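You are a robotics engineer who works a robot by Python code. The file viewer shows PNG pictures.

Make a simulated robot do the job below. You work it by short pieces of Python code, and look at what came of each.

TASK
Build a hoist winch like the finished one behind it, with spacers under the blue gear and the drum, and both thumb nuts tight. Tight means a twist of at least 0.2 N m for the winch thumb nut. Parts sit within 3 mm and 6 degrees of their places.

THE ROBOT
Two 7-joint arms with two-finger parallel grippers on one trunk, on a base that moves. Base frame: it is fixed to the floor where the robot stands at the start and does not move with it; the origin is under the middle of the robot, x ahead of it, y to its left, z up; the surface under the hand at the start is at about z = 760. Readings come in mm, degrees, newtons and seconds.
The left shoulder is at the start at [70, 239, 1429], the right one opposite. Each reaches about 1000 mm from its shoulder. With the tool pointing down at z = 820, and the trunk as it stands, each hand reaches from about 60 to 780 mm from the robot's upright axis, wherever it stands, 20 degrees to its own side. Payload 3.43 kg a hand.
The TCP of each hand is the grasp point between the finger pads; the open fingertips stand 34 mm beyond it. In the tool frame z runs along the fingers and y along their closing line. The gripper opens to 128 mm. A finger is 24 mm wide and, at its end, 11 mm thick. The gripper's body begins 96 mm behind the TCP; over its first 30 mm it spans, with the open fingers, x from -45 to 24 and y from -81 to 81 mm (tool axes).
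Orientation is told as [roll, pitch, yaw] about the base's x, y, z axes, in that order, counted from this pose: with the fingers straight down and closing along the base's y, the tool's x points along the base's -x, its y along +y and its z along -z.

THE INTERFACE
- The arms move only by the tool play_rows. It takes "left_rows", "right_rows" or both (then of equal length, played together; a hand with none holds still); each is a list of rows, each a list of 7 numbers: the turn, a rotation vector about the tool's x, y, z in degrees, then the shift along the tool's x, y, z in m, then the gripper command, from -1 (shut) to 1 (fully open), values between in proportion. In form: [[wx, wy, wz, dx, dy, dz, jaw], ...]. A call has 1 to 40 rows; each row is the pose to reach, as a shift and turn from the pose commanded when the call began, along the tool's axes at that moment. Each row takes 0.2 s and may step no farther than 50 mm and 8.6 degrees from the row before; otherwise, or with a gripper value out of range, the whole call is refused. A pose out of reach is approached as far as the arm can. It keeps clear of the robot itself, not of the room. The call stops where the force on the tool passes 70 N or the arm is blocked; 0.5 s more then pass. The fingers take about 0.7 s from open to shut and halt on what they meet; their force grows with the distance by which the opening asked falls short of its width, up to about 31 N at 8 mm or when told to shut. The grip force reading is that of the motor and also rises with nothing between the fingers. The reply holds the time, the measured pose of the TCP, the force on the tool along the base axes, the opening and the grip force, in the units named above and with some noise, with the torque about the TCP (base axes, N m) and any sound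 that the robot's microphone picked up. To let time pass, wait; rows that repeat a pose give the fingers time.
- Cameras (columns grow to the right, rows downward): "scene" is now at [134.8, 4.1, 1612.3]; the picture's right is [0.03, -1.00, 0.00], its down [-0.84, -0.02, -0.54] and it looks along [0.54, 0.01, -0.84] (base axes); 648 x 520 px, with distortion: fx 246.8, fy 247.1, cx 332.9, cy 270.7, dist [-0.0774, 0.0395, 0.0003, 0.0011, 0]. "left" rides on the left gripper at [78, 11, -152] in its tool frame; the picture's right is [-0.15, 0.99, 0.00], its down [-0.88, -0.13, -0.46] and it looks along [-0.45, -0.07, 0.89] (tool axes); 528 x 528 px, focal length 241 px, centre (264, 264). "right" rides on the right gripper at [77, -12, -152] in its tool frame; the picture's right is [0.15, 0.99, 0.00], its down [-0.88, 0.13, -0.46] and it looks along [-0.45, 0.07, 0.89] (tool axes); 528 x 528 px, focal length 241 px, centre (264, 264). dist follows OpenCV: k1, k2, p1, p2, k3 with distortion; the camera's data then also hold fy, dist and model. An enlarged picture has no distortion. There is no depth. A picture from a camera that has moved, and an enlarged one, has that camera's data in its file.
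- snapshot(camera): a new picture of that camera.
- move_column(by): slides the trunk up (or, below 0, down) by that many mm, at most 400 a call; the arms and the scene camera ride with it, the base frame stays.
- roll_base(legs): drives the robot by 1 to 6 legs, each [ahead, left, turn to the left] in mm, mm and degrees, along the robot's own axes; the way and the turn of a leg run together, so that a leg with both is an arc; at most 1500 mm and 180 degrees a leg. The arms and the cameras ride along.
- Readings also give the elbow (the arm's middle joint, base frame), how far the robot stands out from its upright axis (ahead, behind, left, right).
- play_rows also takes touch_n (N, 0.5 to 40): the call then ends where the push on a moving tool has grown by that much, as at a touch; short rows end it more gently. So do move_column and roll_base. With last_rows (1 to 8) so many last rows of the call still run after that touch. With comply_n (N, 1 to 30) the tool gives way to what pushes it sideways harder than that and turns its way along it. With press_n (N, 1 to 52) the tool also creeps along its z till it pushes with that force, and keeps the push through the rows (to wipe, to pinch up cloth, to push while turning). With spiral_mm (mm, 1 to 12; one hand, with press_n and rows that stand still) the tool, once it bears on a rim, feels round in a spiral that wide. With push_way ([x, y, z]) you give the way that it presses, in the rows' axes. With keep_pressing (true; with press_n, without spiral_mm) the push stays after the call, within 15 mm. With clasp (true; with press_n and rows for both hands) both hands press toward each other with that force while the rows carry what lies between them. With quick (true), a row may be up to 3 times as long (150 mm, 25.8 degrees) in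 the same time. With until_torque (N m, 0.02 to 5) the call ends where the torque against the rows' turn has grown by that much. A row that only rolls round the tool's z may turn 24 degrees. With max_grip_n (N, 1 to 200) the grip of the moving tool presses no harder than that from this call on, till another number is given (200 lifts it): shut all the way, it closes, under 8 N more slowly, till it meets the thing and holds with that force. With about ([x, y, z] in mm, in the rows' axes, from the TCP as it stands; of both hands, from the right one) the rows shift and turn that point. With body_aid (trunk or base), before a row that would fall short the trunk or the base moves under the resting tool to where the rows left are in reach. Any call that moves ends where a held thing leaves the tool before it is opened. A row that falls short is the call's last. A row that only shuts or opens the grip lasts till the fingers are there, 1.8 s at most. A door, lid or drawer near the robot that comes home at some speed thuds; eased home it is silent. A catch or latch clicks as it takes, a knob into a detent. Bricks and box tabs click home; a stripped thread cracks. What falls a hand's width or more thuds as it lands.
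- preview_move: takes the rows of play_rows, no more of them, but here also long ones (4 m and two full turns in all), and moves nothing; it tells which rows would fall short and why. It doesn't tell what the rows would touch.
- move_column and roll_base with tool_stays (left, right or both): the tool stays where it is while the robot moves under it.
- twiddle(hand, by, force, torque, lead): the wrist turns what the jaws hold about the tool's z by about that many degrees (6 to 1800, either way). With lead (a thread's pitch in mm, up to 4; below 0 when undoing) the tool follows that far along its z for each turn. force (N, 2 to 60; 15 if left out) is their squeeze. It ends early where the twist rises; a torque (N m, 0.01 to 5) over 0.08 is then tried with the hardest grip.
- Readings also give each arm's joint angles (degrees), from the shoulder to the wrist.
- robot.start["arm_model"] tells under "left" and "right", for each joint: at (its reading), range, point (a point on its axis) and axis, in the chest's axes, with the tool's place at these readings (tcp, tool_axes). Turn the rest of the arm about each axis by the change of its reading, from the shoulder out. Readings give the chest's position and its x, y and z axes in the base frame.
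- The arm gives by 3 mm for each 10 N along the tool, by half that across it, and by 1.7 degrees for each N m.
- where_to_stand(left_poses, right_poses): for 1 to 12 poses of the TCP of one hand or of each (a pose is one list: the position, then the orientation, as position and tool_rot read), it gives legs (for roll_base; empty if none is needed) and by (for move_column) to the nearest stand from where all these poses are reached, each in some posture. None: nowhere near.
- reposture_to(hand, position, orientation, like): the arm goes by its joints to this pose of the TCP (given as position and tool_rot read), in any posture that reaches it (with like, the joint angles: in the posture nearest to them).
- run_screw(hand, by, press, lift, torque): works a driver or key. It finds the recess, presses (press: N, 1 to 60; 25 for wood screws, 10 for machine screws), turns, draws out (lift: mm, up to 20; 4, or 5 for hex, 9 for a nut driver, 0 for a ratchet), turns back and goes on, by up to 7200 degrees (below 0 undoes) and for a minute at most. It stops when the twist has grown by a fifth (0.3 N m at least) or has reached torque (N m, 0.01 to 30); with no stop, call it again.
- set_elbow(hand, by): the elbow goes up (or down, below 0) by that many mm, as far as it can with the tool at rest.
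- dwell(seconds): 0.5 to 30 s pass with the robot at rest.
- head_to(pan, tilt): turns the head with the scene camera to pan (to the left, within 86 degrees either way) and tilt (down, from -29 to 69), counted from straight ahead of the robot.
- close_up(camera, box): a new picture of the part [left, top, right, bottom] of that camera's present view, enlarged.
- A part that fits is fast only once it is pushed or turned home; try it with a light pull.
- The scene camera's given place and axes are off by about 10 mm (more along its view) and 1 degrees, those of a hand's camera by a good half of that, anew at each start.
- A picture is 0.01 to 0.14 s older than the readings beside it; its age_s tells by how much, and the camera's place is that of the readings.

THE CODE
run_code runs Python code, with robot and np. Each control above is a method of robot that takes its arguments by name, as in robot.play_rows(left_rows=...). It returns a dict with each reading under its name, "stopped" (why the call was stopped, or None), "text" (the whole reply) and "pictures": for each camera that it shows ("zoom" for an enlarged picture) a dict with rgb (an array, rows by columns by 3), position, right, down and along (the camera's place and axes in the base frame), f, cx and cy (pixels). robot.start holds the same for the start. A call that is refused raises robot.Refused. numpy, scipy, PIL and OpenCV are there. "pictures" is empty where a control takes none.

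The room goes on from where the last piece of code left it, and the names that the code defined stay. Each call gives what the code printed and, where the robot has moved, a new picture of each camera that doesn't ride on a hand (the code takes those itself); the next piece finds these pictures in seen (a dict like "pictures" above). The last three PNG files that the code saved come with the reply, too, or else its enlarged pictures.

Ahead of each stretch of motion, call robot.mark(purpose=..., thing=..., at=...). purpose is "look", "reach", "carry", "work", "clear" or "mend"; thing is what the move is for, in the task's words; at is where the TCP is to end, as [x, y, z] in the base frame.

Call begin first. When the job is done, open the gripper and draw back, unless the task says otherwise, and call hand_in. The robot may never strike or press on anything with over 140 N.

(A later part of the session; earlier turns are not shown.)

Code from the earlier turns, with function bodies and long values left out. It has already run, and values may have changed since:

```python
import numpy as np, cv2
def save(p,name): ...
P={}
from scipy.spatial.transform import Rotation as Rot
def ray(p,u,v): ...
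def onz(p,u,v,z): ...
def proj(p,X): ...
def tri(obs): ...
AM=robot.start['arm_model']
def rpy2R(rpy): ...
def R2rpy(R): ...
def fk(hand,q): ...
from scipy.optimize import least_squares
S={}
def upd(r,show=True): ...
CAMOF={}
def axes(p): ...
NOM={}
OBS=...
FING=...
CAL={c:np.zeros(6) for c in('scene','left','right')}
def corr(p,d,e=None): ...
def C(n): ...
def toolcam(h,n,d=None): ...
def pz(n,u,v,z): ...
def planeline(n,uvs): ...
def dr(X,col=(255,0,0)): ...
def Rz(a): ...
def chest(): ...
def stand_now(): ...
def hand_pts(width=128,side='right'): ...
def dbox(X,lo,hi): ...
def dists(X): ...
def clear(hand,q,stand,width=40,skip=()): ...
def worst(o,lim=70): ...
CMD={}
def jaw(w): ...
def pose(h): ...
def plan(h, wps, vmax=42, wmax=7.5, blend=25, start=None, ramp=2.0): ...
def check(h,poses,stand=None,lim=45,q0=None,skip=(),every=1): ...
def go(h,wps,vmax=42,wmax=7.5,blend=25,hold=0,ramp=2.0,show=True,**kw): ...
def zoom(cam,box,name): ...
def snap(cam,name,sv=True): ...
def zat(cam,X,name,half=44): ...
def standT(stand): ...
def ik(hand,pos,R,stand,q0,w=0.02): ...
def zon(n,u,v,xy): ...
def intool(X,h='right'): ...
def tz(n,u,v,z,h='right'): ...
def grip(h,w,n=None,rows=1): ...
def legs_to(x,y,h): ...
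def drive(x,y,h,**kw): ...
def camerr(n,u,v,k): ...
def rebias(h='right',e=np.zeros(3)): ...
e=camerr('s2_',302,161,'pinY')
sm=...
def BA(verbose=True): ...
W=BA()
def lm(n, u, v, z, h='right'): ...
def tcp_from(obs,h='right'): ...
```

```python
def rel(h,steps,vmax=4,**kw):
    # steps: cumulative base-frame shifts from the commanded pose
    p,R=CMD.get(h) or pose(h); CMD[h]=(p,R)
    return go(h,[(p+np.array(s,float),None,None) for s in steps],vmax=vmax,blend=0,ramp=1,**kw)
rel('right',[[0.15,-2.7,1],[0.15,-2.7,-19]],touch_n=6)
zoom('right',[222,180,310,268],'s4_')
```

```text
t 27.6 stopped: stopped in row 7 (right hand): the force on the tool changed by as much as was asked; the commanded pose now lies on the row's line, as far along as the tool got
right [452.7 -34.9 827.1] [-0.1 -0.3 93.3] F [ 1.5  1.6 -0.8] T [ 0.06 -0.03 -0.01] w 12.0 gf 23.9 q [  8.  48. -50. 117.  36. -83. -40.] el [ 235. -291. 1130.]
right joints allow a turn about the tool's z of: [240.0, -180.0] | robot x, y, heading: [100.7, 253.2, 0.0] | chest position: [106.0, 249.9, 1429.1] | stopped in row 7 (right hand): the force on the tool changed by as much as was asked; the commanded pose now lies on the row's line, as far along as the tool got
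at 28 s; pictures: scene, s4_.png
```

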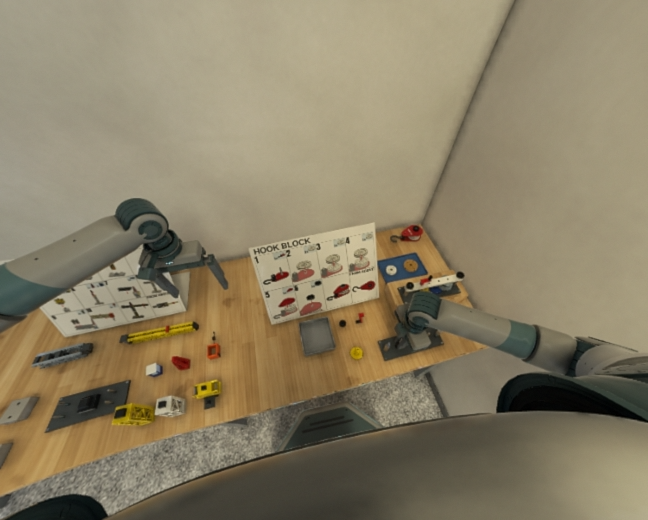

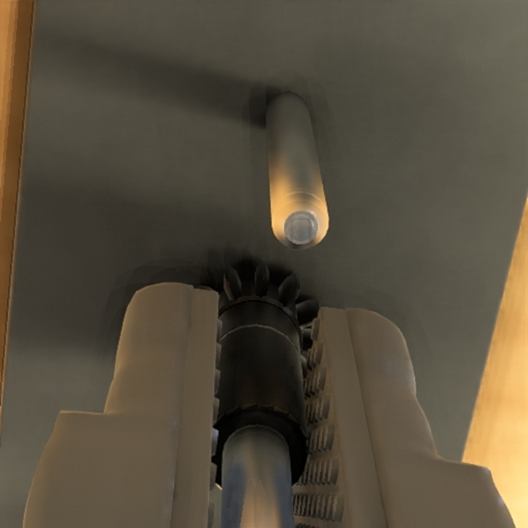

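```python
ZT=760.3; ZP=768.3
print('leg foot',pz('s0',222,369,0).round(),pz('s0',218,372,0).round(),'column',[pz('R4',*uv,z).round() for uv in[(372,248),(350,292)] for z in(200,300)])
def swivel(hand,pos,R,st,q0,dz):
    # posture with the elbow at height dz
    c,Rb=standT(st); pl=Rb.T@(np.array(pos)-c); Rl=Rb.T@R; rg=np.array(AM[hand]['range'])
    def f(q):
        p,Rr,pts,_=fk(hand,q); return np.r_[p-pl,300*Rot.from_matrix(Rr@Rl.T).as_rotvec(),0.3*((Rb@pts[3]+c)[2]-dz),0.005*(q-q0)]
    s=least_squares(f,q0,bounds=(rg[:,0]+1,rg[:,1]-1)); return s.x,np.linalg.norm(s.fun[:6])
for st in [(240,270,25,1428),(280,260,25,1428),(200,290,20,1428)]:
  print(st)
  for n,p,w in [('green',[908,39,796],24),('orange',[865,195,796],24),('bridge',[915,195,796],84),('nut2',[899,359,796],45)]:
    s=''
    for ez in(1140,1200,1260):
        q,e=swivel('right',p,rpy2R([0,0,93]),st,np.array([30,45,-45,70,40,-70,-50.]),ez); o,_,_,el=clear('right',q,st,w,skip=('bench',)); s+=f" | e{e:.0f} el{el.round().astype(int).tolist()} q7 {q[6]:.0f} P{o['poster']} B{o['wallB'][0]}"
    print(n,s)
```

```text
leg foot [405. 716.   0.] [386. 737.   0.] column [array([-11., 163., 200.]), array([ 46., 131., 300.]), array([ -2., 368., 200.]), array([ 54., 312., 300.])]
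(240, 270, 25, 1428)
green  | e0 el[639, -136, 1140] q7 -55 P(1, 'fore') B27 | e0 el[685, -152, 1200] q7 -47 P(25, 'fore') B27 | e0 el[734, -140, 1260] q7 -40 P(46, 'fore') B27
orange  | e0 el[686, -71, 1140] q7 -32 P(-1, 'fore') B62 | e0 el[738, -70, 1200] q7 -23 P(20, 'fore') B62 | e0 el[783, -41, 1260] q7 -15 P(25, 'wrist') B62
bridge  | e0 el[700, -43, 1140] q7 -41 P(14, 'fore') B12 | e0 el[748, -46, 1200] q7 -32 P(46, 'fore') B12 | e0 el[789, -21, 1260] q7 -26 P(68, 'fore') B12
nut2  | e0 el[725, 90, 1140] q7 -31 P(19, 'fore') B20 | e0 el[771, 95, 1200] q7 -23 P(52, 'fore') B20 | e0 el[799, 130, 1260] q7 -19 P(70, 'fore') B20
(280, 260, 25, 1428)
green  | e0 el[660, -165, 1140] q7 -49 P(5, 'fore') B27 | e0 el[711, -179, 1200] q7 -40 P(29, 'fore') B27 | e0 el[764, -165, 1260] q7 -31 P(50, 'fore') B27
orange  | e0 el[721, -91, 1140] q7 -26 P(4, 'fore') B62 | e0 el[776, -85, 1200] q7 -15 P(25, 'wrist') B62 | e0 el[823, -51, 1260] q7 -6 P(25, 'wrist') B62
bridge  | e0 el[733, -69, 1140] q7 -33 P(19, 'fore') B12 | e0 el[783, -67, 1200] q7 -24 P(54, 'fore') B12 | e0 el[827, -39, 1260] q7 -17 P(74, 'wrist') B12
nut2  | e0 el[765, 68, 1140] q7 -23 P(29, 'fore') B20 | e0 el[811, 79, 1200] q7 -15 P(62, 'fore') B20 | e0 el[840, 116, 1260] q7 -9 P(70, 'wrist') B20
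(200, 290, 20, 1428)
green  | e0 el[614, -89, 1140] q7 -65 P(-2, 'fore') B27 | e0 el[655, -110, 1200] q7 -57 P(21, 'fore') B27 | e0 el[699, -98, 1260] q7 -52 P(41, 'fore') B27
orange  | e0 el[643, -36, 1140] q7 -42 P(-5, 'fore') B62 | e0 el[690, -41, 1200] q7 -34 P(13, 'fore') B62 | e0 el[731, -16, 1260] q7 -28 P(25, 'wrist') B62
bridge  | e0 el[657, 4, 1140] q7 -52 P(8, 'fore') B12 | e0 el[701, -6, 1200] q7 -44 P(37, 'fore') B12 | e0 el[739, 18, 1260] q7 -40 P(59, 'fore') B12
nut2  | e0 el[664, 141, 1140] q7 -46 P(9, 'fore') B20 | e0 el[711, 134, 1200] q7 -37 P(39, 'fore') B20 | e0 el[737, 169, 1260] q7 -36 P(58, 'fore') B20
at 28 s; pictures: none, as the robot has not moved
```

```python
robot.mark(purpose='clear',thing='crank pinion',at=[453,-35,900])
grip('right',27)
p=pose('right')[0]
wp=[([p[0],p[1],905],None,None),([520,-40,1010],[0,0,84],None),([649,-70,1092],[0,0,68],None)]
rows,poses=plan('right',wp); check('right',poses,lim=80); print(robot.preview_move(right_rows=rows)['text'])
robot.mark(purpose='reach',thing='orange spacer',at=[865,195,796])
go('right',wp)
zat('scene',W['pinP']+[0,-40,20],'t1',44)
```

```text
t 28.2 stopped: None
right [452.4 -35.8 827.1] [-0.1 -0.3 93.3] F [ 1.2  0.  -0.3] T [-0.02 -0.01  0.  ] w 27.0 gf 0.1 q [  8.  48. -50. 117.  36. -83. -40.] el [ 235. -291. 1130.]
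right joints allow a turn about the tool's z of: [240.0, -180.0] | robot x, y, heading: [100.6, 253.2, 0.0] | chest position: [105.5, 249.6, 1429.2]
check: ik err 0.0 q [  41.   44.  -36.  111.   62. -114.  -23.] el [ 406. -270. 1205.] {'wallR': (49, 'upper', (475, -37, 940)), 'model': (70, 'hand', (452, -36, 837)), 'model2': (61, 'hand', (519, -40, 1006)), 'bench': (44, 'hand', (452, -36, 837))}
every row is in reach
t 30.9 stopped: None
right [ 649.6  -69.6 1092.1] [-0.2  0.5 67.7] F [ 1.  -0.5  0.4] T [0.01 0.01 0.02] w 27.0 gf 0.1 q [  52.   51.  -53.  112.   70. -103.  -17.] el [ 412. -306. 1263.]
right joints allow a turn about the tool's z of: [190.0, -160.0] | robot x, y, heading: [100.6, 253.2, 0.0] | chest position: [107.2, 251.2, 1428.2]
  miss [0.6 0.4 0.1]
t1 predicted [319.2 253.3]
at 31 s; pictures: scene, t1.png
```

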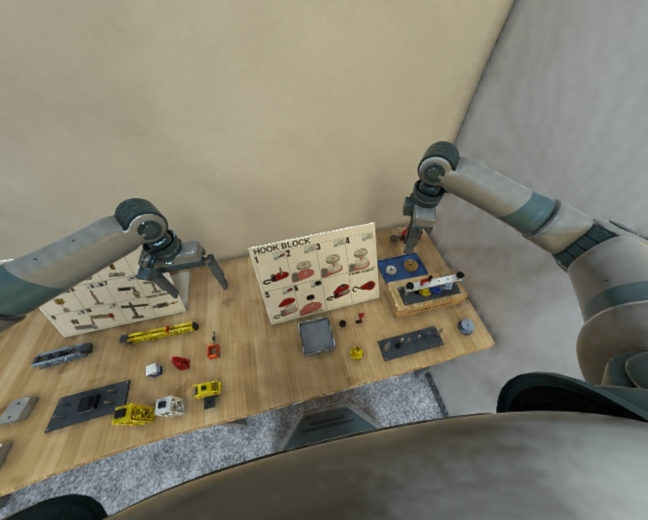

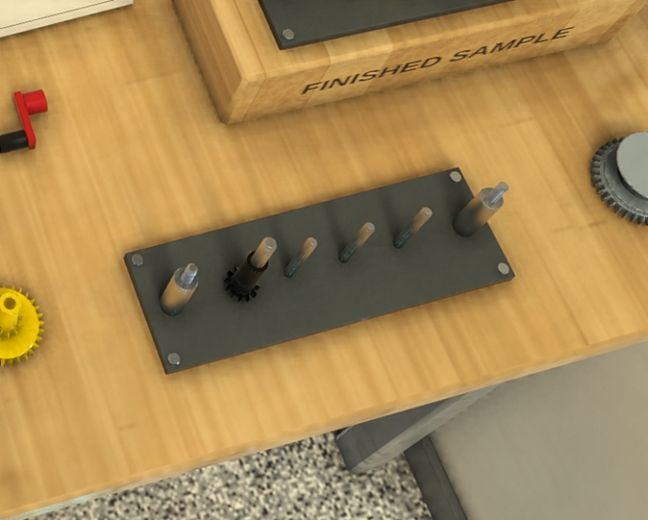

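```python
drive(248,260,25)
snap('right','R5'); zat('right',[865,195,770],'u1',44)
```

```text
t 32.7 stopped: None
right [ 879.8  203.6 1092.9] [-0.2  0.3 93.1] F [ 0.9 -1.1  0.6] T [ 0.   -0.01  0.01] w 27.0 gf 0.0 q [  52.   51.  -53.  112.   70. -103.  -17.] el [ 769. -108. 1268.]
robot x, y, heading: [251.0, 263.5, 25.4] | chest position: [253.8, 259.2, 1428.1]
u1 predicted [261.4 264.7]
at 33 s; pictures: scene, R5.png, u1.png
```

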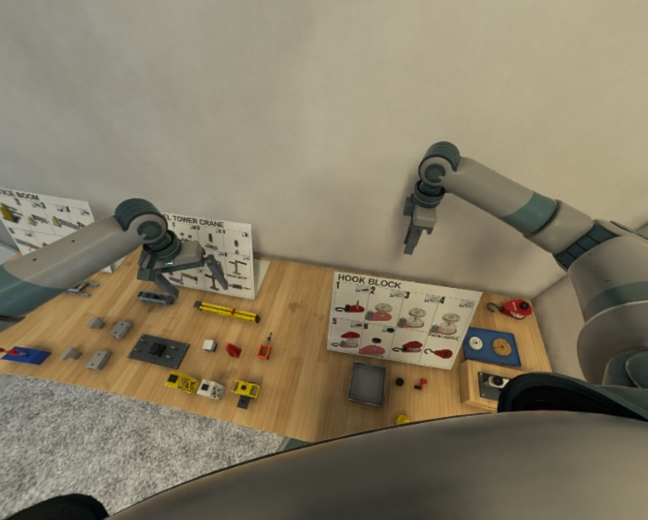

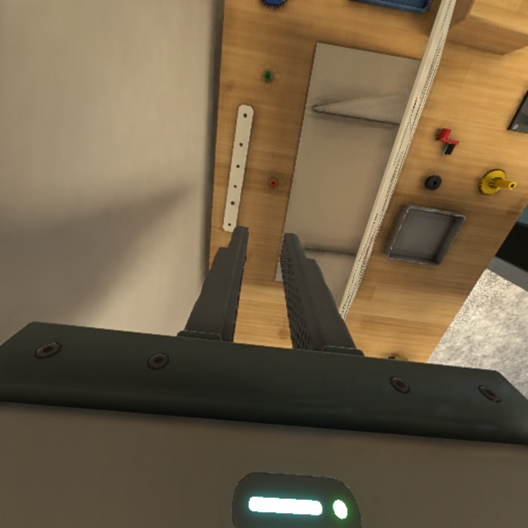

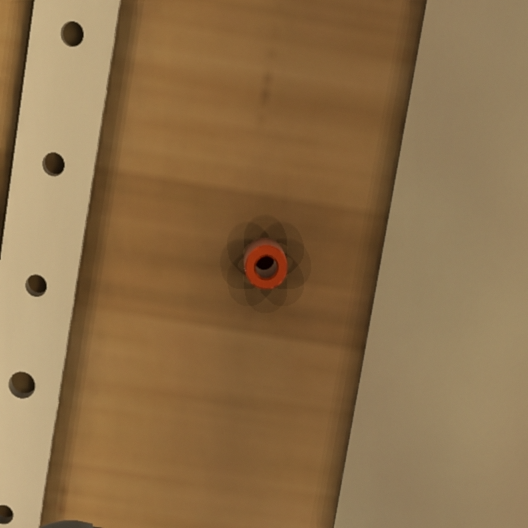

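```python
zat('right',[920,70,768],'u2',44); zat('right',W['yel']-[0,0,20],'u3',44)
OBS['orange']=[('u1',265.5,268),('h3',66,222.5),('h2',326.5,189)]
OBS['br1'].append(('u1',72,34)); OBS['br2']=[('u1',53.5,164),('h2',226,315)]; OBS['br3']=[('u1',36,285),('h2',295.5,324),('h3',26.5,392.5)]; OBS['br4']=[('u1',21.5,385),('h2',357,332.5),('h3',102.5,402.5)]
W=BA()
print('poster edge',pz('R5',440,10,1026).round(),pz('R5',385,180,1026).round(),pz('R5',342,310,1026).round())
wp=[([885,197,1000],[0,0,93],None),([882,195,900],None,None),([870,194,850],None,24)]
rows,poses=plan('right',wp+[([865,194,796],None,24)]); check('right',poses,lim=80,skip=('bench',)); print(robot.preview_move(right_rows=rows)['text'])
```

```text
u2 predicted [264.6 263.6]
u3 predicted [369.2 265. ]
right [-1.26  1.62  8.76  0.14  0.29  0.06] finger [11.8  65.16 33.82] cost 75 413
{'nut1': [572.9, 133.3, 774.2], 'nut2': [899.1, 358.8, 774.8], 'br5': [932.5, 290.3, 768.4], 'yel': [459.8, 110.0, 804.6], 'blue': [921.7, -67.6, 795.1], 'pinion': [859.1, -112.5, 835.2], 'studL': [450.1, 9.6, 834.1], 'green': [907.4, 39.0, 768.2], 'br0': [933.7, 98.9, 767.1], 'br1': [933.4, 143.4, 767.4], 'pinD': [457.8, -138.1, 823.7], 'pinB': [456.0, -102.1, 823.7], 'pinY': [454.1, -65.9, 823.5], 'pinP': [452.7, -34.4, 783.7], 'studR': [460.0, -182.4, 835.1], 'drum': [466.4, -305.3, 787.3], 'orange': [864.3, 194.8, 776.1], 'br2': [933.3, 179.4, 767.1], 'br3': [933.2, 215.4, 767.4], 'br4': [933.1, 247.2, 767.7]}
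poster edge [ 799.   35. 1026.] [ 789.  140. 1026.] [ 779.  276. 1026.]
check: ik err 0.0 q [ 32.  42. -63.  86.  51. -73. -28.] el [ 709.  -81. 1153.] {'wallB': (43, 'hand', (884, 198, 1018)), 'poster': (6, 'fore', (865, 194, 796))}
every row is in reach
at 33 s; pictures: scene, u2.png, u3.png
```

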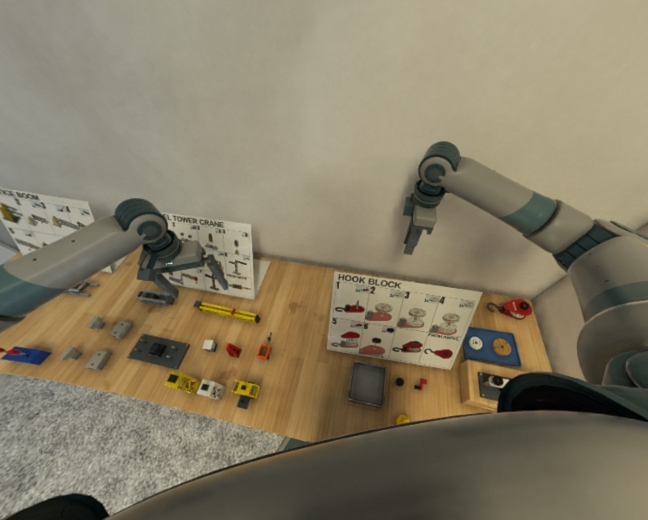

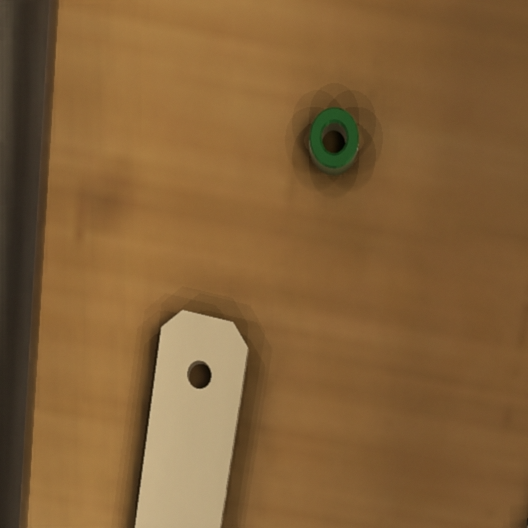

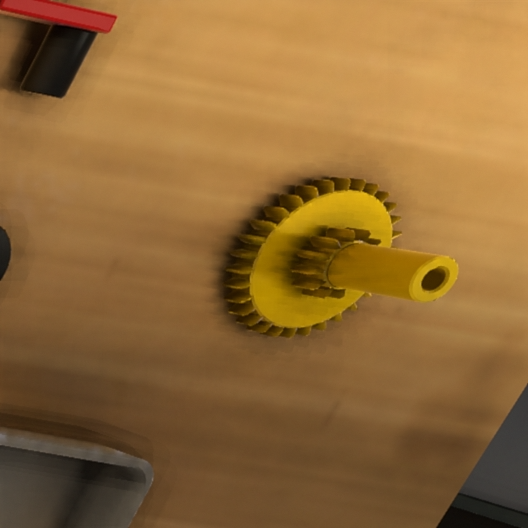

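```python
OBS['green'].append(('u2',334,137.5));OBS['br0'].append(('u2',199.5,374.5));OBS['yel'].append(('u3',434,279))
wp=[([885,197,1000],[0,0,93],None),([882,195,910],None,None),([874,195,870],None,26)]
rows,poses=plan('right',wp); check('right',poses,lim=80,skip=('bench',))
go('right',wp)
print(clear('right',np.array(S['right_joint angles']),stand_now(),26)[0])
rows,poses=plan('right',[([864.3,194.8,830],None,24),([864.3,194.8,797],None,24)]); check('right',poses,lim=80,skip=('bench',))
zat('right',W['orange'],'u4',44)
```

```text
check: ik err 0.0 q [ 36.  46. -61.  95.  54. -80. -25.] el [ 724.  -99. 1182.] {'wallB': (43, 'hand', (884, 198, 1018)), 'poster': (22, 'hand', (874, 195, 870))}
t 34.9 stopped: None
right [876.8 196.3 868.3] [ 0.1  0.1 93.2] F [ 0.1 -0.4  0.2] T [ 0.04 -0.02  0.01] w 27.0 gf 0.0 q [ 36.  46. -60.  94.  54. -81. -26.] el [ 723.  -99. 1178.]
right joints allow a turn about the tool's z of: [270.0, -150.0] | robot x, y, heading: [251.2, 263.5, 25.3] | chest position: [255.8, 259.8, 1427.4]
  miss [ 2.8  1.3 -1.7]
{'wallB': (47, 'hand'), 'wallR': (237, 'upper'), 'poster': (27, 'hand'), 'model': (297, 'fore'), 'model2': (202, 'upper'), 'bench': (81, 'hand'), 'poster2': (418, 'hand'), 'poster2b': (406, 'hand')}
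check: ik err 0.0 q [ 32.  42. -62.  86.  50. -73. -28.] el [ 708.  -81. 1151.] {'wallB': (56, 'hand', (872, 195, 861)), 'poster': (5, 'fore', (864, 195, 797))}
u4 predicted [263.2 261.5]
at 35 s; pictures: scene, u4.png
```

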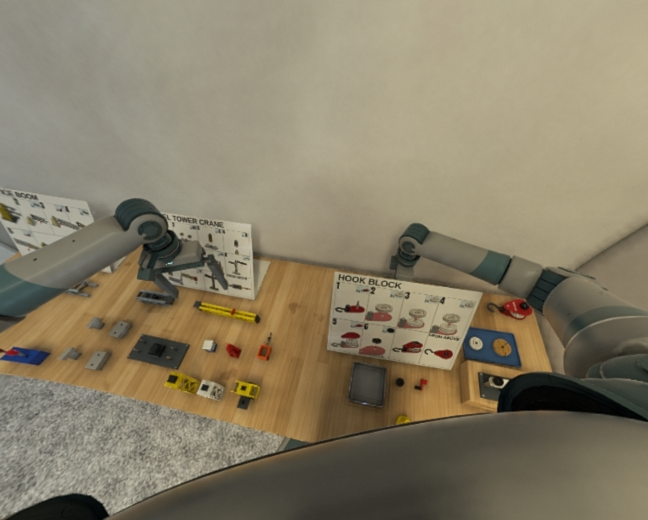

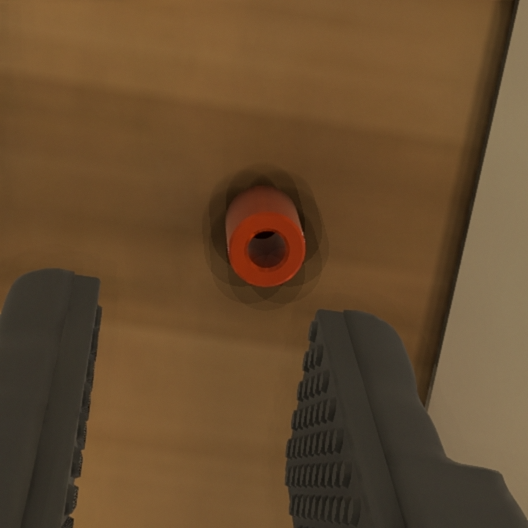

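```python
tp=tcp_from([('u4',266.5,249,'orange')]); CMD['right']=(tp*0.7+0.3*pose('right')[0],CMD['right'][1])
keep=CMD['right']
upd(robot.set_elbow(hand='right',by=85),'right'); CMD['right']=keep
wp=[([866,194.8,835],None,None),([864.3,194.8,812],None,None)]
rows,poses=plan('right',wp+[([864.3,194.8,797],None,None)]); check('right',poses,lim=80,skip=('bench',))
go('right',wp,vmax=25)
print(clear('right',np.array(S['right_joint angles']),stand_now(),26)[0]['poster'])
zoom('right',[222,180,310,268],'u5')
```

```text
tcp by landmarks [[876.6, 197.2, 868.3]]
t 36.4 stopped: None
right [877.  196.3 868.7] [ 0.1  0.  93. ] F [1.  0.1 0.5] T [0.01 0.   0.  ] w 27.0 gf 0.1 q [ 58.  49. -94.  94.  65. -64. -16.] el [ 778.  -91. 1266.]
robot x, y, heading: [251.2, 263.5, 25.3] | chest position: [256.1, 260.0, 1426.9]
check: ik err 0.0 q [ 52.  45. -96.  86.  62. -58. -17.] el [ 771.  -67. 1226.] {'wallB': (53, 'hand', (874, 196, 860)), 'poster': (24, 'wrist', (864, 195, 797))}
t 37.9 stopped: None
right [863.1 192.5 811.5] [ 0.2  0.  93. ] F [-0.2 -0.2 -0.3] T [0. 0. 0.] w 27.0 gf 0.0 q [ 53.  46. -94.  89.  62. -60. -16.] el [ 771.  -77. 1234.]
right joints allow a turn about the tool's z of: [260.0, -170.0] | robot x, y, heading: [251.2, 263.5, 25.3] | chest position: [256.0, 259.9, 1426.9]
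  miss [-1.2 -2.3 -0.5]
(32, 'wrist')
at 38 s; pictures: scene, u5.png
```

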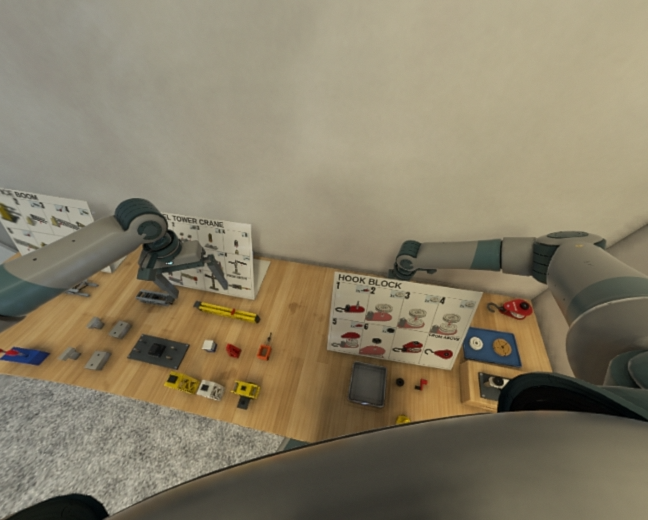

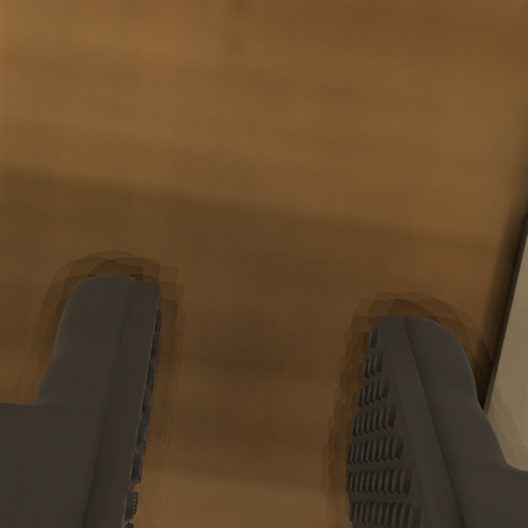

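```python
snap('right','R6'); print(proj(C('u5'),W['orange']),proj(C('R6'),W['orange']),P['u5']['position'])
zoom('right',[200,150,340,290],'u6')
```

```text
[246.99270525 388.02636491] [263.34000982 244.70707936] [880.1 115.8 965.6]
at 38 s; pictures: R6.png, u6.png
```

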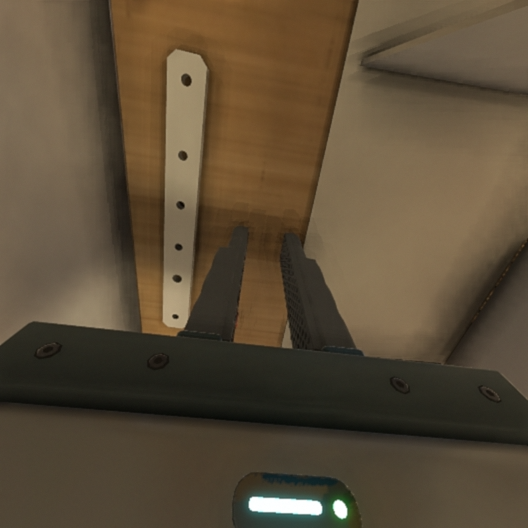

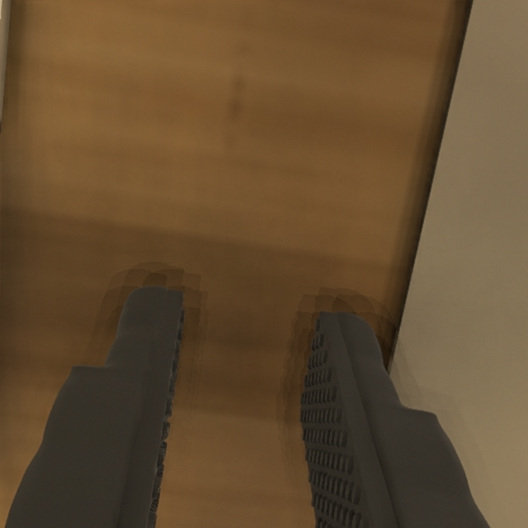

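```python
print(proj(C('R6'),W['green']))
snap('left','L2'); zoom('scene',[300,250,560,440],'v1'); zoom('right',[110,0,370,260],'v2')
for n in('R6','L2','v1'):
    im=np.asarray(P[n]['rgb']).astype(np.uint8); hsv=cv2.cvtColor(im,cv2.COLOR_RGB2HSV)
    m=((hsv[...,0]>=3)&(hsv[...,0]<=9)&(hsv[...,1]>190)&(hsv[...,2]>90)).astype(np.uint8)
    k,lab,stt,cen=cv2.connectedComponentsWithStats(m); print(n,[(cen[i].round().tolist(),int(stt[i,4])) for i in range(1,k) if stt[i,4]>3])
```

```text
[243.10719187 -37.79704691]
R6 []
L2 [([169.0, 121.0], 577), ([237.0, 120.0], 114), ([243.0, 132.0], 12), ([254.0, 220.0], 38), ([344.0, 294.0], 6), ([344.0, 297.0], 5)]
v1 [([164.0, 123.0], 7), ([537.0, 176.0], 468), ([530.0, 152.0], 5), ([528.0, 158.0], 4), ([130.0, 160.0], 4), ([535.0, 162.0], 4), ([154.0, 165.0], 4), ([532.0, 170.0], 6), ([366.0, 206.0], 4), ([274.0, 250.0], 7), ([259.0, 255.0], 22), ([295.0, 259.0], 27), ([184.0, 260.0], 4), ([270.0, 262.0], 4), ([280.0, 262.0], 10), ([268.0, 271.0], 24), ([295.0, 271.0], 11), ([349.0, 271.0], 9), ([361.0, 270.0], 9), ([370.0, 281.0], 33), ([339.0, 280.0], 40), ([357.0, 290.0], 5), ([302.0, 352.0], 96)]
at 38 s; pictures: L2.png, v1.png, v2.png
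```

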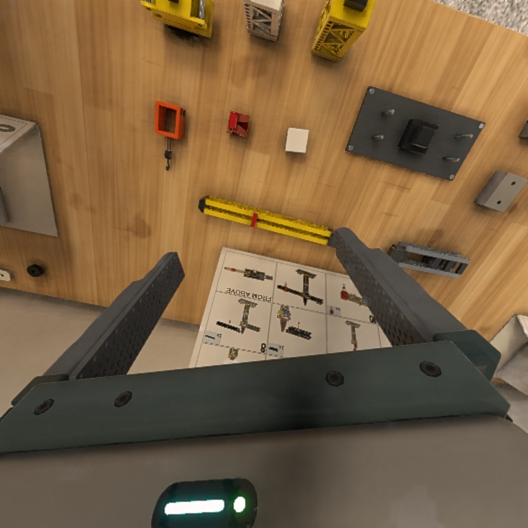

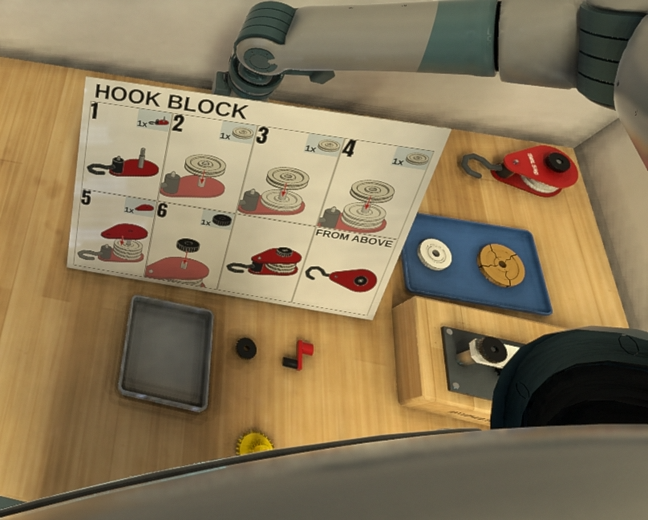

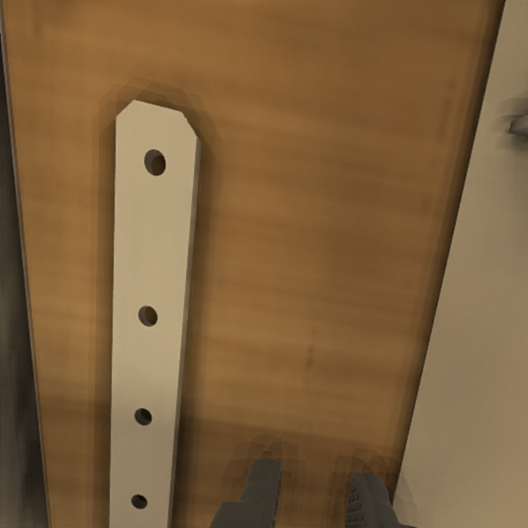

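```python
robot.mark(purpose='look',thing='orange spacer',at=[878,195,900])
go('right',[([865,194.8,840],None,None),([878,195,900],None,None)],vmax=35)
snap('right','R7'); zoom('right',[170,100,400,330],'v3')
```

```text
t 39.5 stopped: None
right [878.4 195.3 899.9] [ 0.2 -0.1 93.3] F [-0.3  0.1 -0.1] T [ 0.01 -0.01  0.01] w 27.0 gf 0.1 q [ 60.  51. -93.  98.  66. -67. -15.] el [ 780.  -96. 1282.]
right joints allow a turn about the tool's z of: [270.0, -160.0] | robot x, y, heading: [251.2, 263.5, 25.3] | chest position: [256.0, 260.6, 1429.0]
  miss [ 0.4  0.3 -0.1]
at 39 s; pictures: scene, R7.png, v3.png
```

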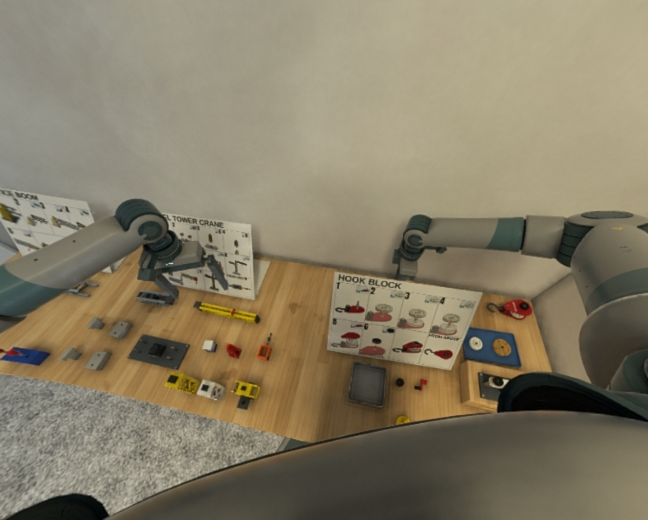

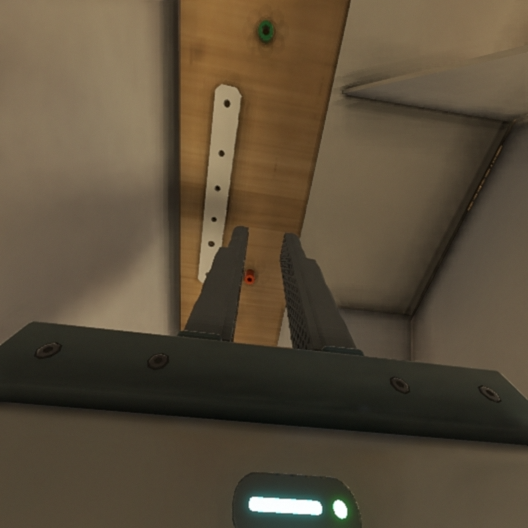

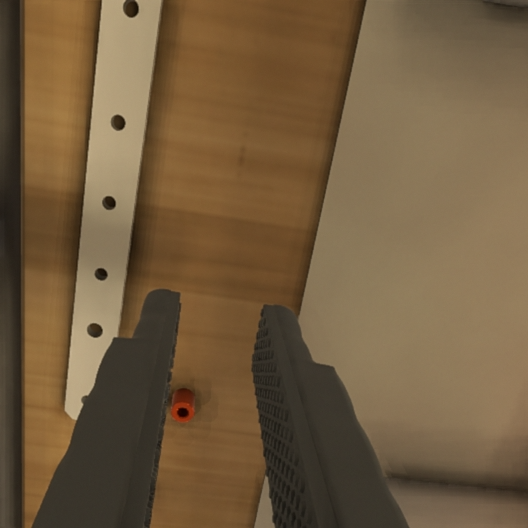

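```python
OBS.pop('orange'); W['orange']=pz('v3',183,412,776.3); print(W['orange'])
zat('right',W['orange'],'v4',44)
o=W['orange']
wp=[([o[0],o[1]-8,868],[0,0,93],None),([o[0],o[1],835],None,None)]
rows,poses=plan('right',wp+[([o[0],o[1],797],None,None)]); check('right',poses,lim=80,skip=('bench',))
```

```text
[879.22261776 281.1908862  776.3       ]
v4 predicted [262.3 266.8]
check: ik err 0.0 q [ 54.  34. -94.  77.  64. -61. -17.] el [ 782.   10. 1210.] {'wallB': (44, 'hand', (879, 280, 836)), 'poster': (27, 'hand', (878, 204, 896))}
at 39 s; pictures: v4.png
```

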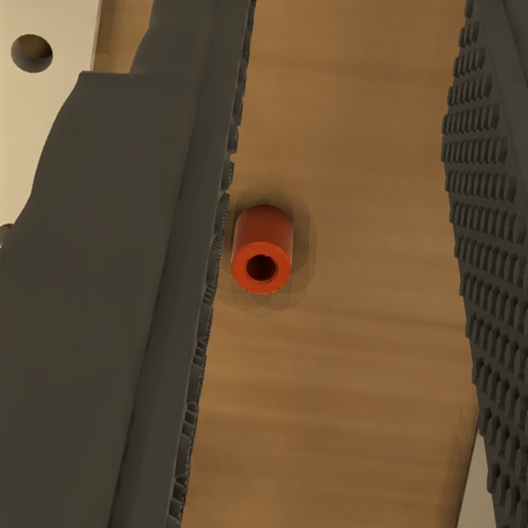

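```python
robot.mark(purpose='reach',thing='orange spacer',at=[879,281,797])
go('right',[([o[0],o[1]-8,860],[0,0,93],None),([o[0],o[1],822],None,None)],vmax=35)
zoom('right',[222,180,310,268],'v5'); print(proj(C('v5'),W['orange']))
```

```text
t 41.1 stopped: None
right [879.1 279.7 821.4] [ 0.1  0.  93. ] F [ 0.2 -1.   0.5] T [0.05 0.01 0.01] w 27.0 gf 0.1 q [ 56.  36. -94.  82.  64. -63. -15.] el [ 788.   -2. 1223.]
right joints allow a turn about the tool's z of: [250.0, -160.0] | robot x, y, heading: [251.2, 263.5, 25.3] | chest position: [256.0, 261.1, 1429.5]
  miss [-0.1 -1.5 -0.6]
[247.121842   361.00092411]
at 41 s; pictures: scene, v5.png
```

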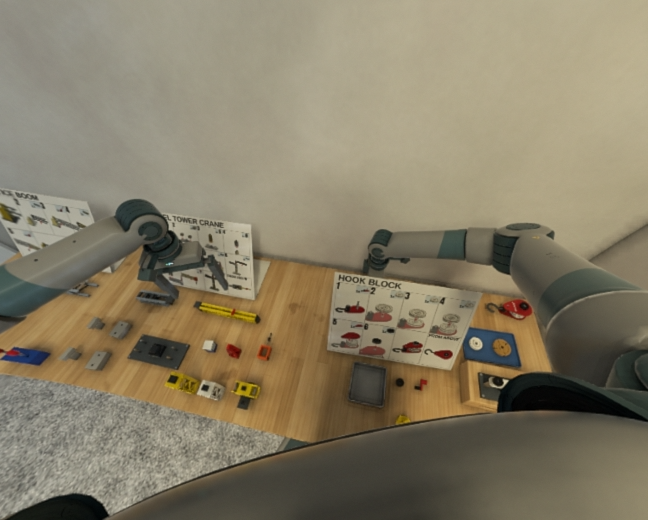

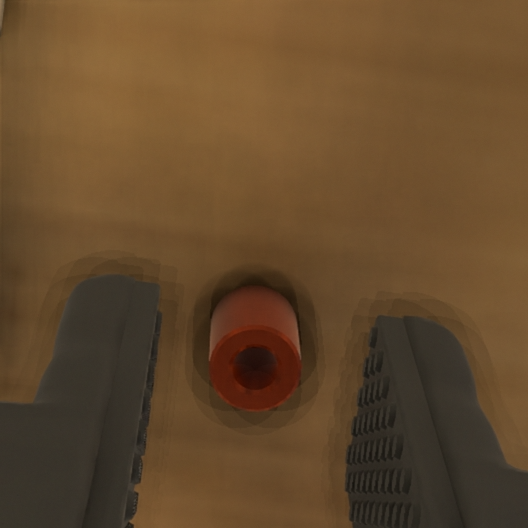

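```python
Xt=lm('v5',254.5,367.5,776.3); print(Xt)
d=pose('right')[1]@np.array([Xt[0],Xt[1],0]); dz=797.3-821.6
rel('right',[[d[0],d[1],-10],[d[0],d[1],dz]],vmax=10)
grip('right',None,20)
zoom('right',[222,190,310,278],'v6')
```

```text
[-2.06885705  0.11405574 45.10026776]
t 42.4 stopped: None
right [878.7 282.  797.7] [ 0.1  0.  93. ] F [ 0.  -0.2 -0.8] T [0.   0.   0.02] w 27.0 gf 0.1 q [ 54.  35. -94.  78.  64. -61. -17.] el [ 780.    9. 1211.]
right joints allow a turn about the tool's z of: [250.0, -160.0] | robot x, y, heading: [251.2, 263.5, 25.3] | chest position: [256.0, 261.1, 1429.5]
  miss [-0.3 -1.3  0. ]
t 43.6 stopped: None
right [878.4 282.1 797.6] [ 0.2  0.1 93. ] F [-0.8  0.2  0.2] T [-0.02 -0.01  0.01] w 12.0 gf 17.7 q [ 54.  34. -94.  78.  64. -61. -17.] el [ 781.    6. 1210.]
right joints allow a turn about the tool's z of: [250.0, -160.0] | robot x, y, heading: [251.2, 263.5, 25.3] | chest position: [255.5, 261.4, 1430.4]
at 44 s; pictures: scene, v6.png
```

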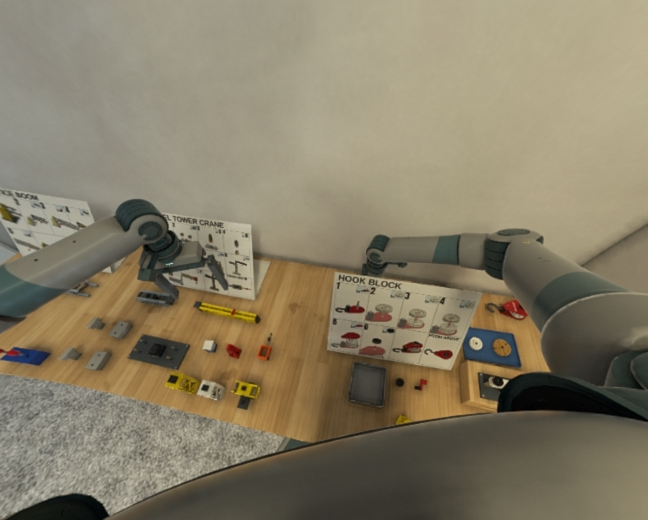

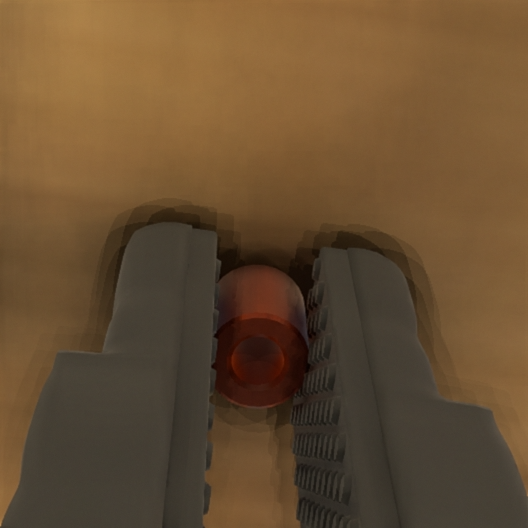

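```python
HELD=tz('v6',258.5,360.5,21.3); print(HELD)
def ride(p,R,st0,st1):
    Rr=Rz(st1[2]-st0[2]); a=np.array([st0[0],st0[1],0]); b=np.array([st1[0],st1[1],st1[3]-st0[3]]); return b+Rr@(np.array(p)-a), Rr@R
wp=[([882,278,900],None,None),([885,240,1020],None,None),([885,215,1092],None,None)]
rows,poses=plan('right',wp); qa=check('right',poses,lim=80,skip=('bench',))
for N_ in [(100,330,0,1429),(70,340,0,1429),(90,350,-5,1429)]:
    p,R=ride(poses[-1][0],poses[-1][1],stand_now(),N_); print(N_,p.round(),clear('right',qa,N_,12)[0]['wallR'])
    rows2,poses2=plan('right',[([520,-70,985],[0,0,88],None),([458,-138,900],[0,0,93],None),([458,-138,805],None,None)],start=(p,R)); check('right',poses2,stand=N_,q0=qa,lim=90,skip=('bench',))
```

```text
[ 0.24812037  0.12645561 21.3       ]
check: ik err 0.0 q [ 75.  55. -87. 110.  79. -85. -12.] el [ 801. -111. 1364.] {'wallB': (40, 'hand', (884, 251, 984)), 'poster': (34, 'hand', (881, 279, 874))}
(100, 330, 0, 1429) [ 652.   15. 1091.] (104, 'upper')
check: ik err 0.0 q [  46.   68. -103.  103.   53.  -44.  -40.] el [ 303. -298. 1295.] {'wallR': (35, 'upper', (472, -123, 919)), 'model': (74, 'hand', (458, -138, 815)), 'model2': (45, 'hand', (538, -58, 999))}
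(70, 340, 0, 1429) [ 622.   25. 1091.] (116, 'upper')
check: ik err 0.0 q [  47.   67. -102.   98.   58.  -45.  -46.] el [ 284. -283. 1292.] {'wallR': (50, 'upper', (470, -125, 916)), 'model': (74, 'hand', (458, -138, 815)), 'model2': (47, 'hand', (530, -61, 995))}
(90, 350, -5, 1429) [ 613.  -12. 1091.] (100, 'upper')
check: ik err 0.0 q [  49.   64. -101.   98.   58.  -47.  -50.] el [ 268. -280. 1282.] {'wallR': (55, 'upper', (472, -122, 920)), 'model': (74, 'hand', (458, -138, 815)), 'model2': (49, 'hand', (537, -59, 1004))}
at 44 s; pictures: none, as the robot has not moved
```

```python
robot.mark(purpose='carry',thing='orange spacer (under the drum)',at=[458,-138,806])
go('right',[([882,278,900],None,None),([885,240,1020],None,None),([885,215,1092],None,None)])
drive(70,350,0)
wp=[([515,-60,985],[0,0,88],None),([457.8,-138,895],[0,0,93],None),([457.8,-138,872],None,None)]
rows,poses=plan('right',wp); check('right',poses,lim=90,skip=('bench',)); print(robot.preview_move(right_rows=rows)['text'])
```

```text
t 46.2 stopped: None
right [ 883.5  215.5 1092.5] [ 0.3  0.2 93.2] F [0.2 0.1 0. ] T [0.01 0.05 0.  ] w 12.0 gf 18.2 q [ 76.  55. -87. 111.  80. -85. -12.] el [ 800. -115. 1367.]
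right joints allow a turn about the tool's z of: [180.0, -160.0] | robot x, y, heading: [251.2, 263.5, 25.3] | chest position: [255.6, 260.6, 1428.1]
  miss [-1.5  0.5  0.5]
t 48.7 stopped: None
right [ 624.2   31.9 1093.1] [ 0.4  0.1 67.8] F [-0.7  0.2  0.8] T [ 0.01 -0.02  0.01] w 12.0 gf 18.2 q [ 76.  55. -87. 110.  80. -85. -12.] el [ 404. -229. 1368.]
robot x, y, heading: [71.3, 341.5, 0.1] | chest position: [74.5, 344.3, 1429.1]
check: ik err 0.0 q [  53.   73. -102.  108.   60.  -51.  -47.] el [ 265. -300. 1333.] {'wallR': (52, 'upper', (466, -127, 908)), 'model': (81, 'hand', (458, -138, 872)), 'model2': (54, 'hand', (522, -54, 992))}
every row is in reach
at 49 s; pictures: scene
```

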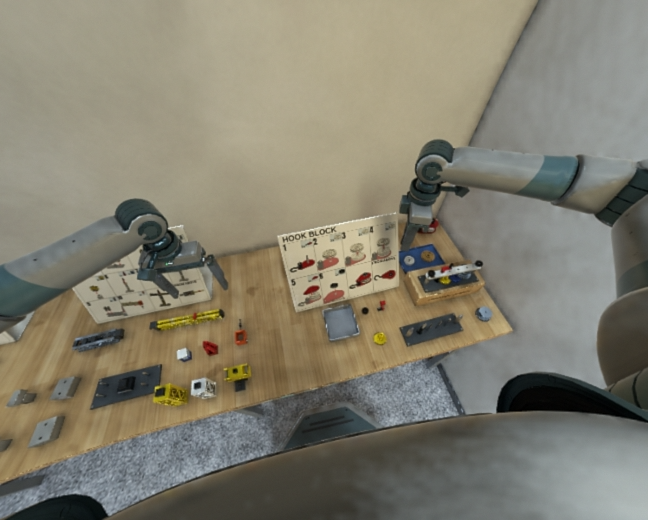

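```python
go('right',wp,hold=1)
zat('right',W['studR'],'w1',44); zoom('right',[222,190,310,278],'w2'); print(proj(C('w2'),W['pinD']))
```

```text
t 51.9 stopped: None
right [ 457.8 -137.2  872.4] [ 0.  -0.3 92.9] F [ 0.5 -0.6  0.3] T [ 0.01 -0.03  0.  ] w 12.0 gf 18.0 q [  53.   74. -100.  108.   61.  -51.  -48.] el [ 257. -298. 1336.]
right joints allow a turn about the tool's z of: [220.0, -130.0] | robot x, y, heading: [71.3, 341.5, 0.1] | chest position: [72.6, 343.6, 1430.3]
  miss [0.  0.8 0.4]
w1 predicted [264.3 262. ]
[251.27350453 286.58292818]
at 52 s; pictures: scene, w1.png, w2.png
```

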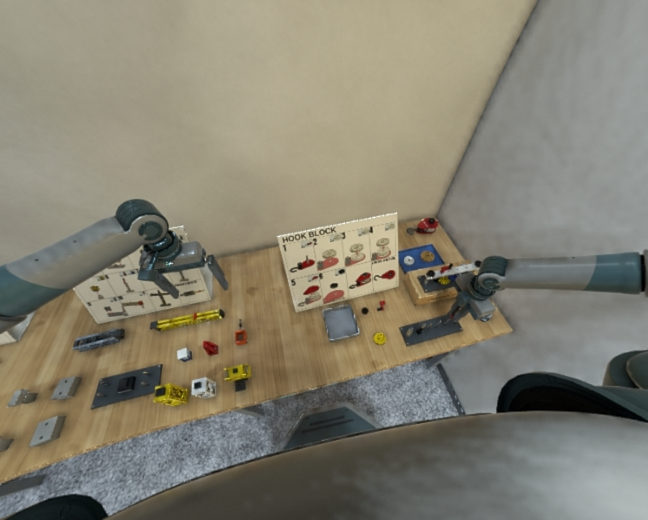

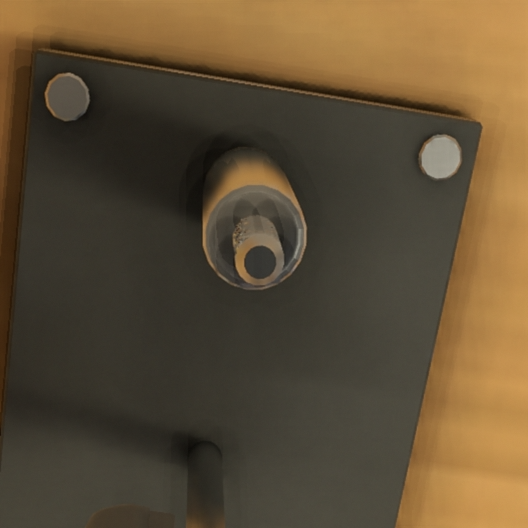

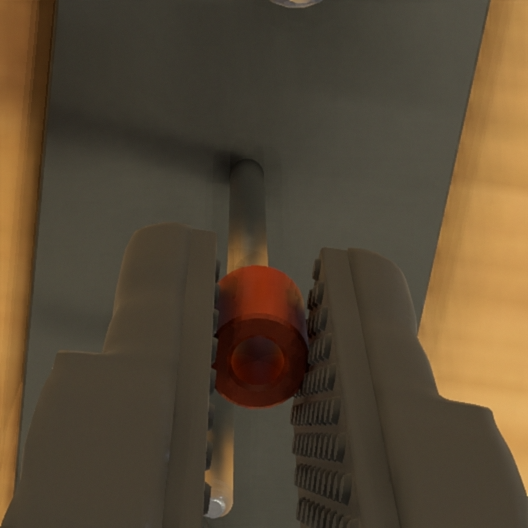

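```python
tp=tcp_from([('w1',260,262.5,'studR')]); tcp_from([('w1',67.5,97,'sFR'),('w1',440.5,157,'sNR')])
def shift_for(k,tp,held):
    d=W[k]-(tp+pose('right')[1]@np.array(held)); print('  shift',d.round(2)); return d
d=shift_for('pinD',tp,[HELD[0],HELD[1],37.3])
rel('right',[[d[0],d[1],-4],[d[0],d[1],803.5-872.4]],vmax=5,touch_n=6)
zoom('right',[222,190,310,278],'w3')
```

```text
tcp by landmarks [[456.8, -138.7, 872.4]]
  tcp by landmarks [[456.7, -139.0, 872.4], [457.0, -139.0, 872.4]]
  shift [  1.15   0.69 -11.36]
t 55.6 stopped: stopped in row 15 (right hand): the force on the tool changed by as much as was asked; the commanded pose now lies on the row's line, as far along as the tool got
right [ 458.7 -136.3  806.6] [ 0.  -0.3 92.9] F [0.2 0.2 0.4] T [0.01 0.   0.  ] w 12.0 gf 17.8 q [  47.   68. -101.   98.   59.  -44.  -47.] el [ 279. -278. 1293.]
right joints allow a turn about the tool's z of: [230.0, -140.0] | robot x, y, heading: [71.3, 341.5, 0.1] | chest position: [72.7, 343.6, 1430.2] | stopped in row 15 (right hand): the force on the tool changed by as much as was asked; the commanded pose now lies on the row's line, as far along as the tool got
at 56 s; pictures: scene, w3.png
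```

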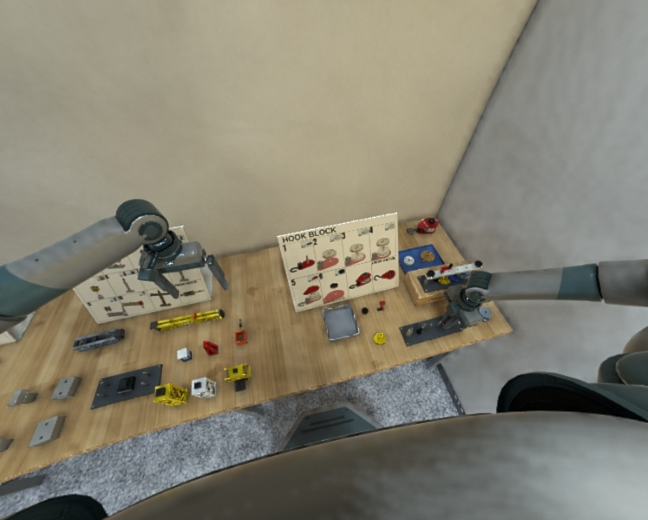

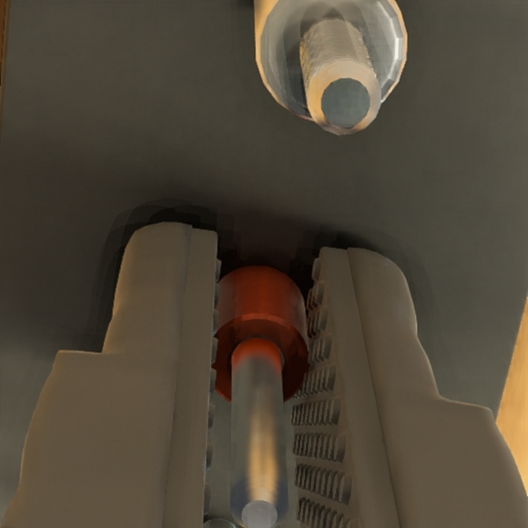

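```python
OBS['studR'].append(('w1',260,262.5));OBS['sFR'].append(('w1',67.5,97));OBS['sNR'].append(('w1',440.5,157));OBS['studR'].append(('w3',345,102));OBS['pinD'].append(('w3',260,514))
W=BA()
robot.mark(purpose='clear',thing='orange spacer',at=[458,-137,890])
grip('right',27)
F_=(248,258,25,1429)
def predrive(p_after,yaw_after,st1):
    p,R=ride(p_after,rpy2R([0,0,yaw_after]),st1,stand_now()); return p,R
pp,RR=predrive([892,130,1092],93,F_); print(pp,R2rpy(RR))
p=pose('right')[0]
wp=[([p[0],p[1],900],None,None),([505,-90,1010],[0,0,84],None),(pp,RR,None)]
rows,poses=plan('right',wp); qa=check('right',poses,lim=70,skip=('bench',))
rows2,poses2=plan('right',[([905,60,960],None,None),([907.4,39,860],None,None),([907.4,39,796],None,None)],start=(np.array([892,130,1092.]),rpy2R([0,0,93]))); check('right',poses2,stand=F_,q0=qa,lim=70,skip=('bench',))
robot.mark(purpose='reach',thing='green spacer',at=[907,39,796])
go('right',wp)
```

```text
right [-1.25  1.72  9.12  0.18  0.29  0.06] finger [11.78 65.05 33.82] cost 76 435
{'nut1': [573.0, 133.4, 773.9], 'nut2': [899.2, 358.8, 774.4], 'br5': [932.5, 290.3, 767.9], 'yel': [459.7, 110.4, 805.3], 'blue': [921.7, -67.6, 795.0], 'pinion': [859.1, -112.5, 835.0], 'studL': [450.2, 9.6, 833.9], 'green': [907.6, 39.1, 767.8], 'br0': [933.4, 98.5, 767.5], 'br1': [933.3, 143.2, 767.4], 'pinD': [457.9, -138.0, 823.6], 'pinB': [456.1, -102.0, 823.5], 'pinY': [454.2, -65.9, 823.3], 'pinP': [452.8, -34.4, 783.5], 'studR': [460.2, -182.5, 834.7], 'drum': [466.5, -305.2, 787.2], 'br2': [933.2, 179.2, 767.1], 'br3': [933.1, 215.2, 767.3], 'br4': [933.0, 246.9, 767.6]}
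t 56.1 stopped: None
right [ 458.6 -136.8  806.4] [ 0.1 -0.4 92.9] F [0.  0.4 0.3] T [-0.03  0.01  0.  ] w 27.1 gf 0.0 q [  47.   68. -101.   98.   59.  -44.  -47.] el [ 279. -278. 1293.]
right joints allow a turn about the tool's z of: [230.0, -140.0] | robot x, y, heading: [71.3, 341.5, 0.1] | chest position: [72.7, 343.6, 1430.2]
[ 601.54376109  -45.74869764 1093.2       ] [ 0.   0.  68.1]
check: ik err 0.0 q [ 74.  64. -86. 111.  80. -83. -20.] el [ 353. -271. 1374.] {'wallR': (49, 'upper', (482, -113, 956)), 'model': (60, 'hand', (459, -137, 816)), 'model2': (51, 'hand', (459, -137, 816))}
check: ik err 0.0 q [ 49.  56. -94.  79.  71. -50. -37.] el [ 741. -151. 1257.] {'wallB': (28, 'hand', (907, 42, 875)), 'poster': (42, 'hand', (907, 42, 875))}
t 59.6 stopped: None
right [ 600.4  -45.2 1091.4] [-0.2  0.3 68.2] F [0.1 0.8 1. ] T [0.   0.   0.02] w 27.1 gf 0.1 q [ 74.  65. -85. 112.  80. -84. -20.] el [ 345. -268. 1374.]
right joints allow a turn about the tool's z of: [190.0, -150.0] | robot x, y, heading: [71.3, 341.5, 0.1] | chest position: [74.0, 344.2, 1427.4]
  miss [-1.1  0.5 -1.8]
at 60 s; pictures: scene
```

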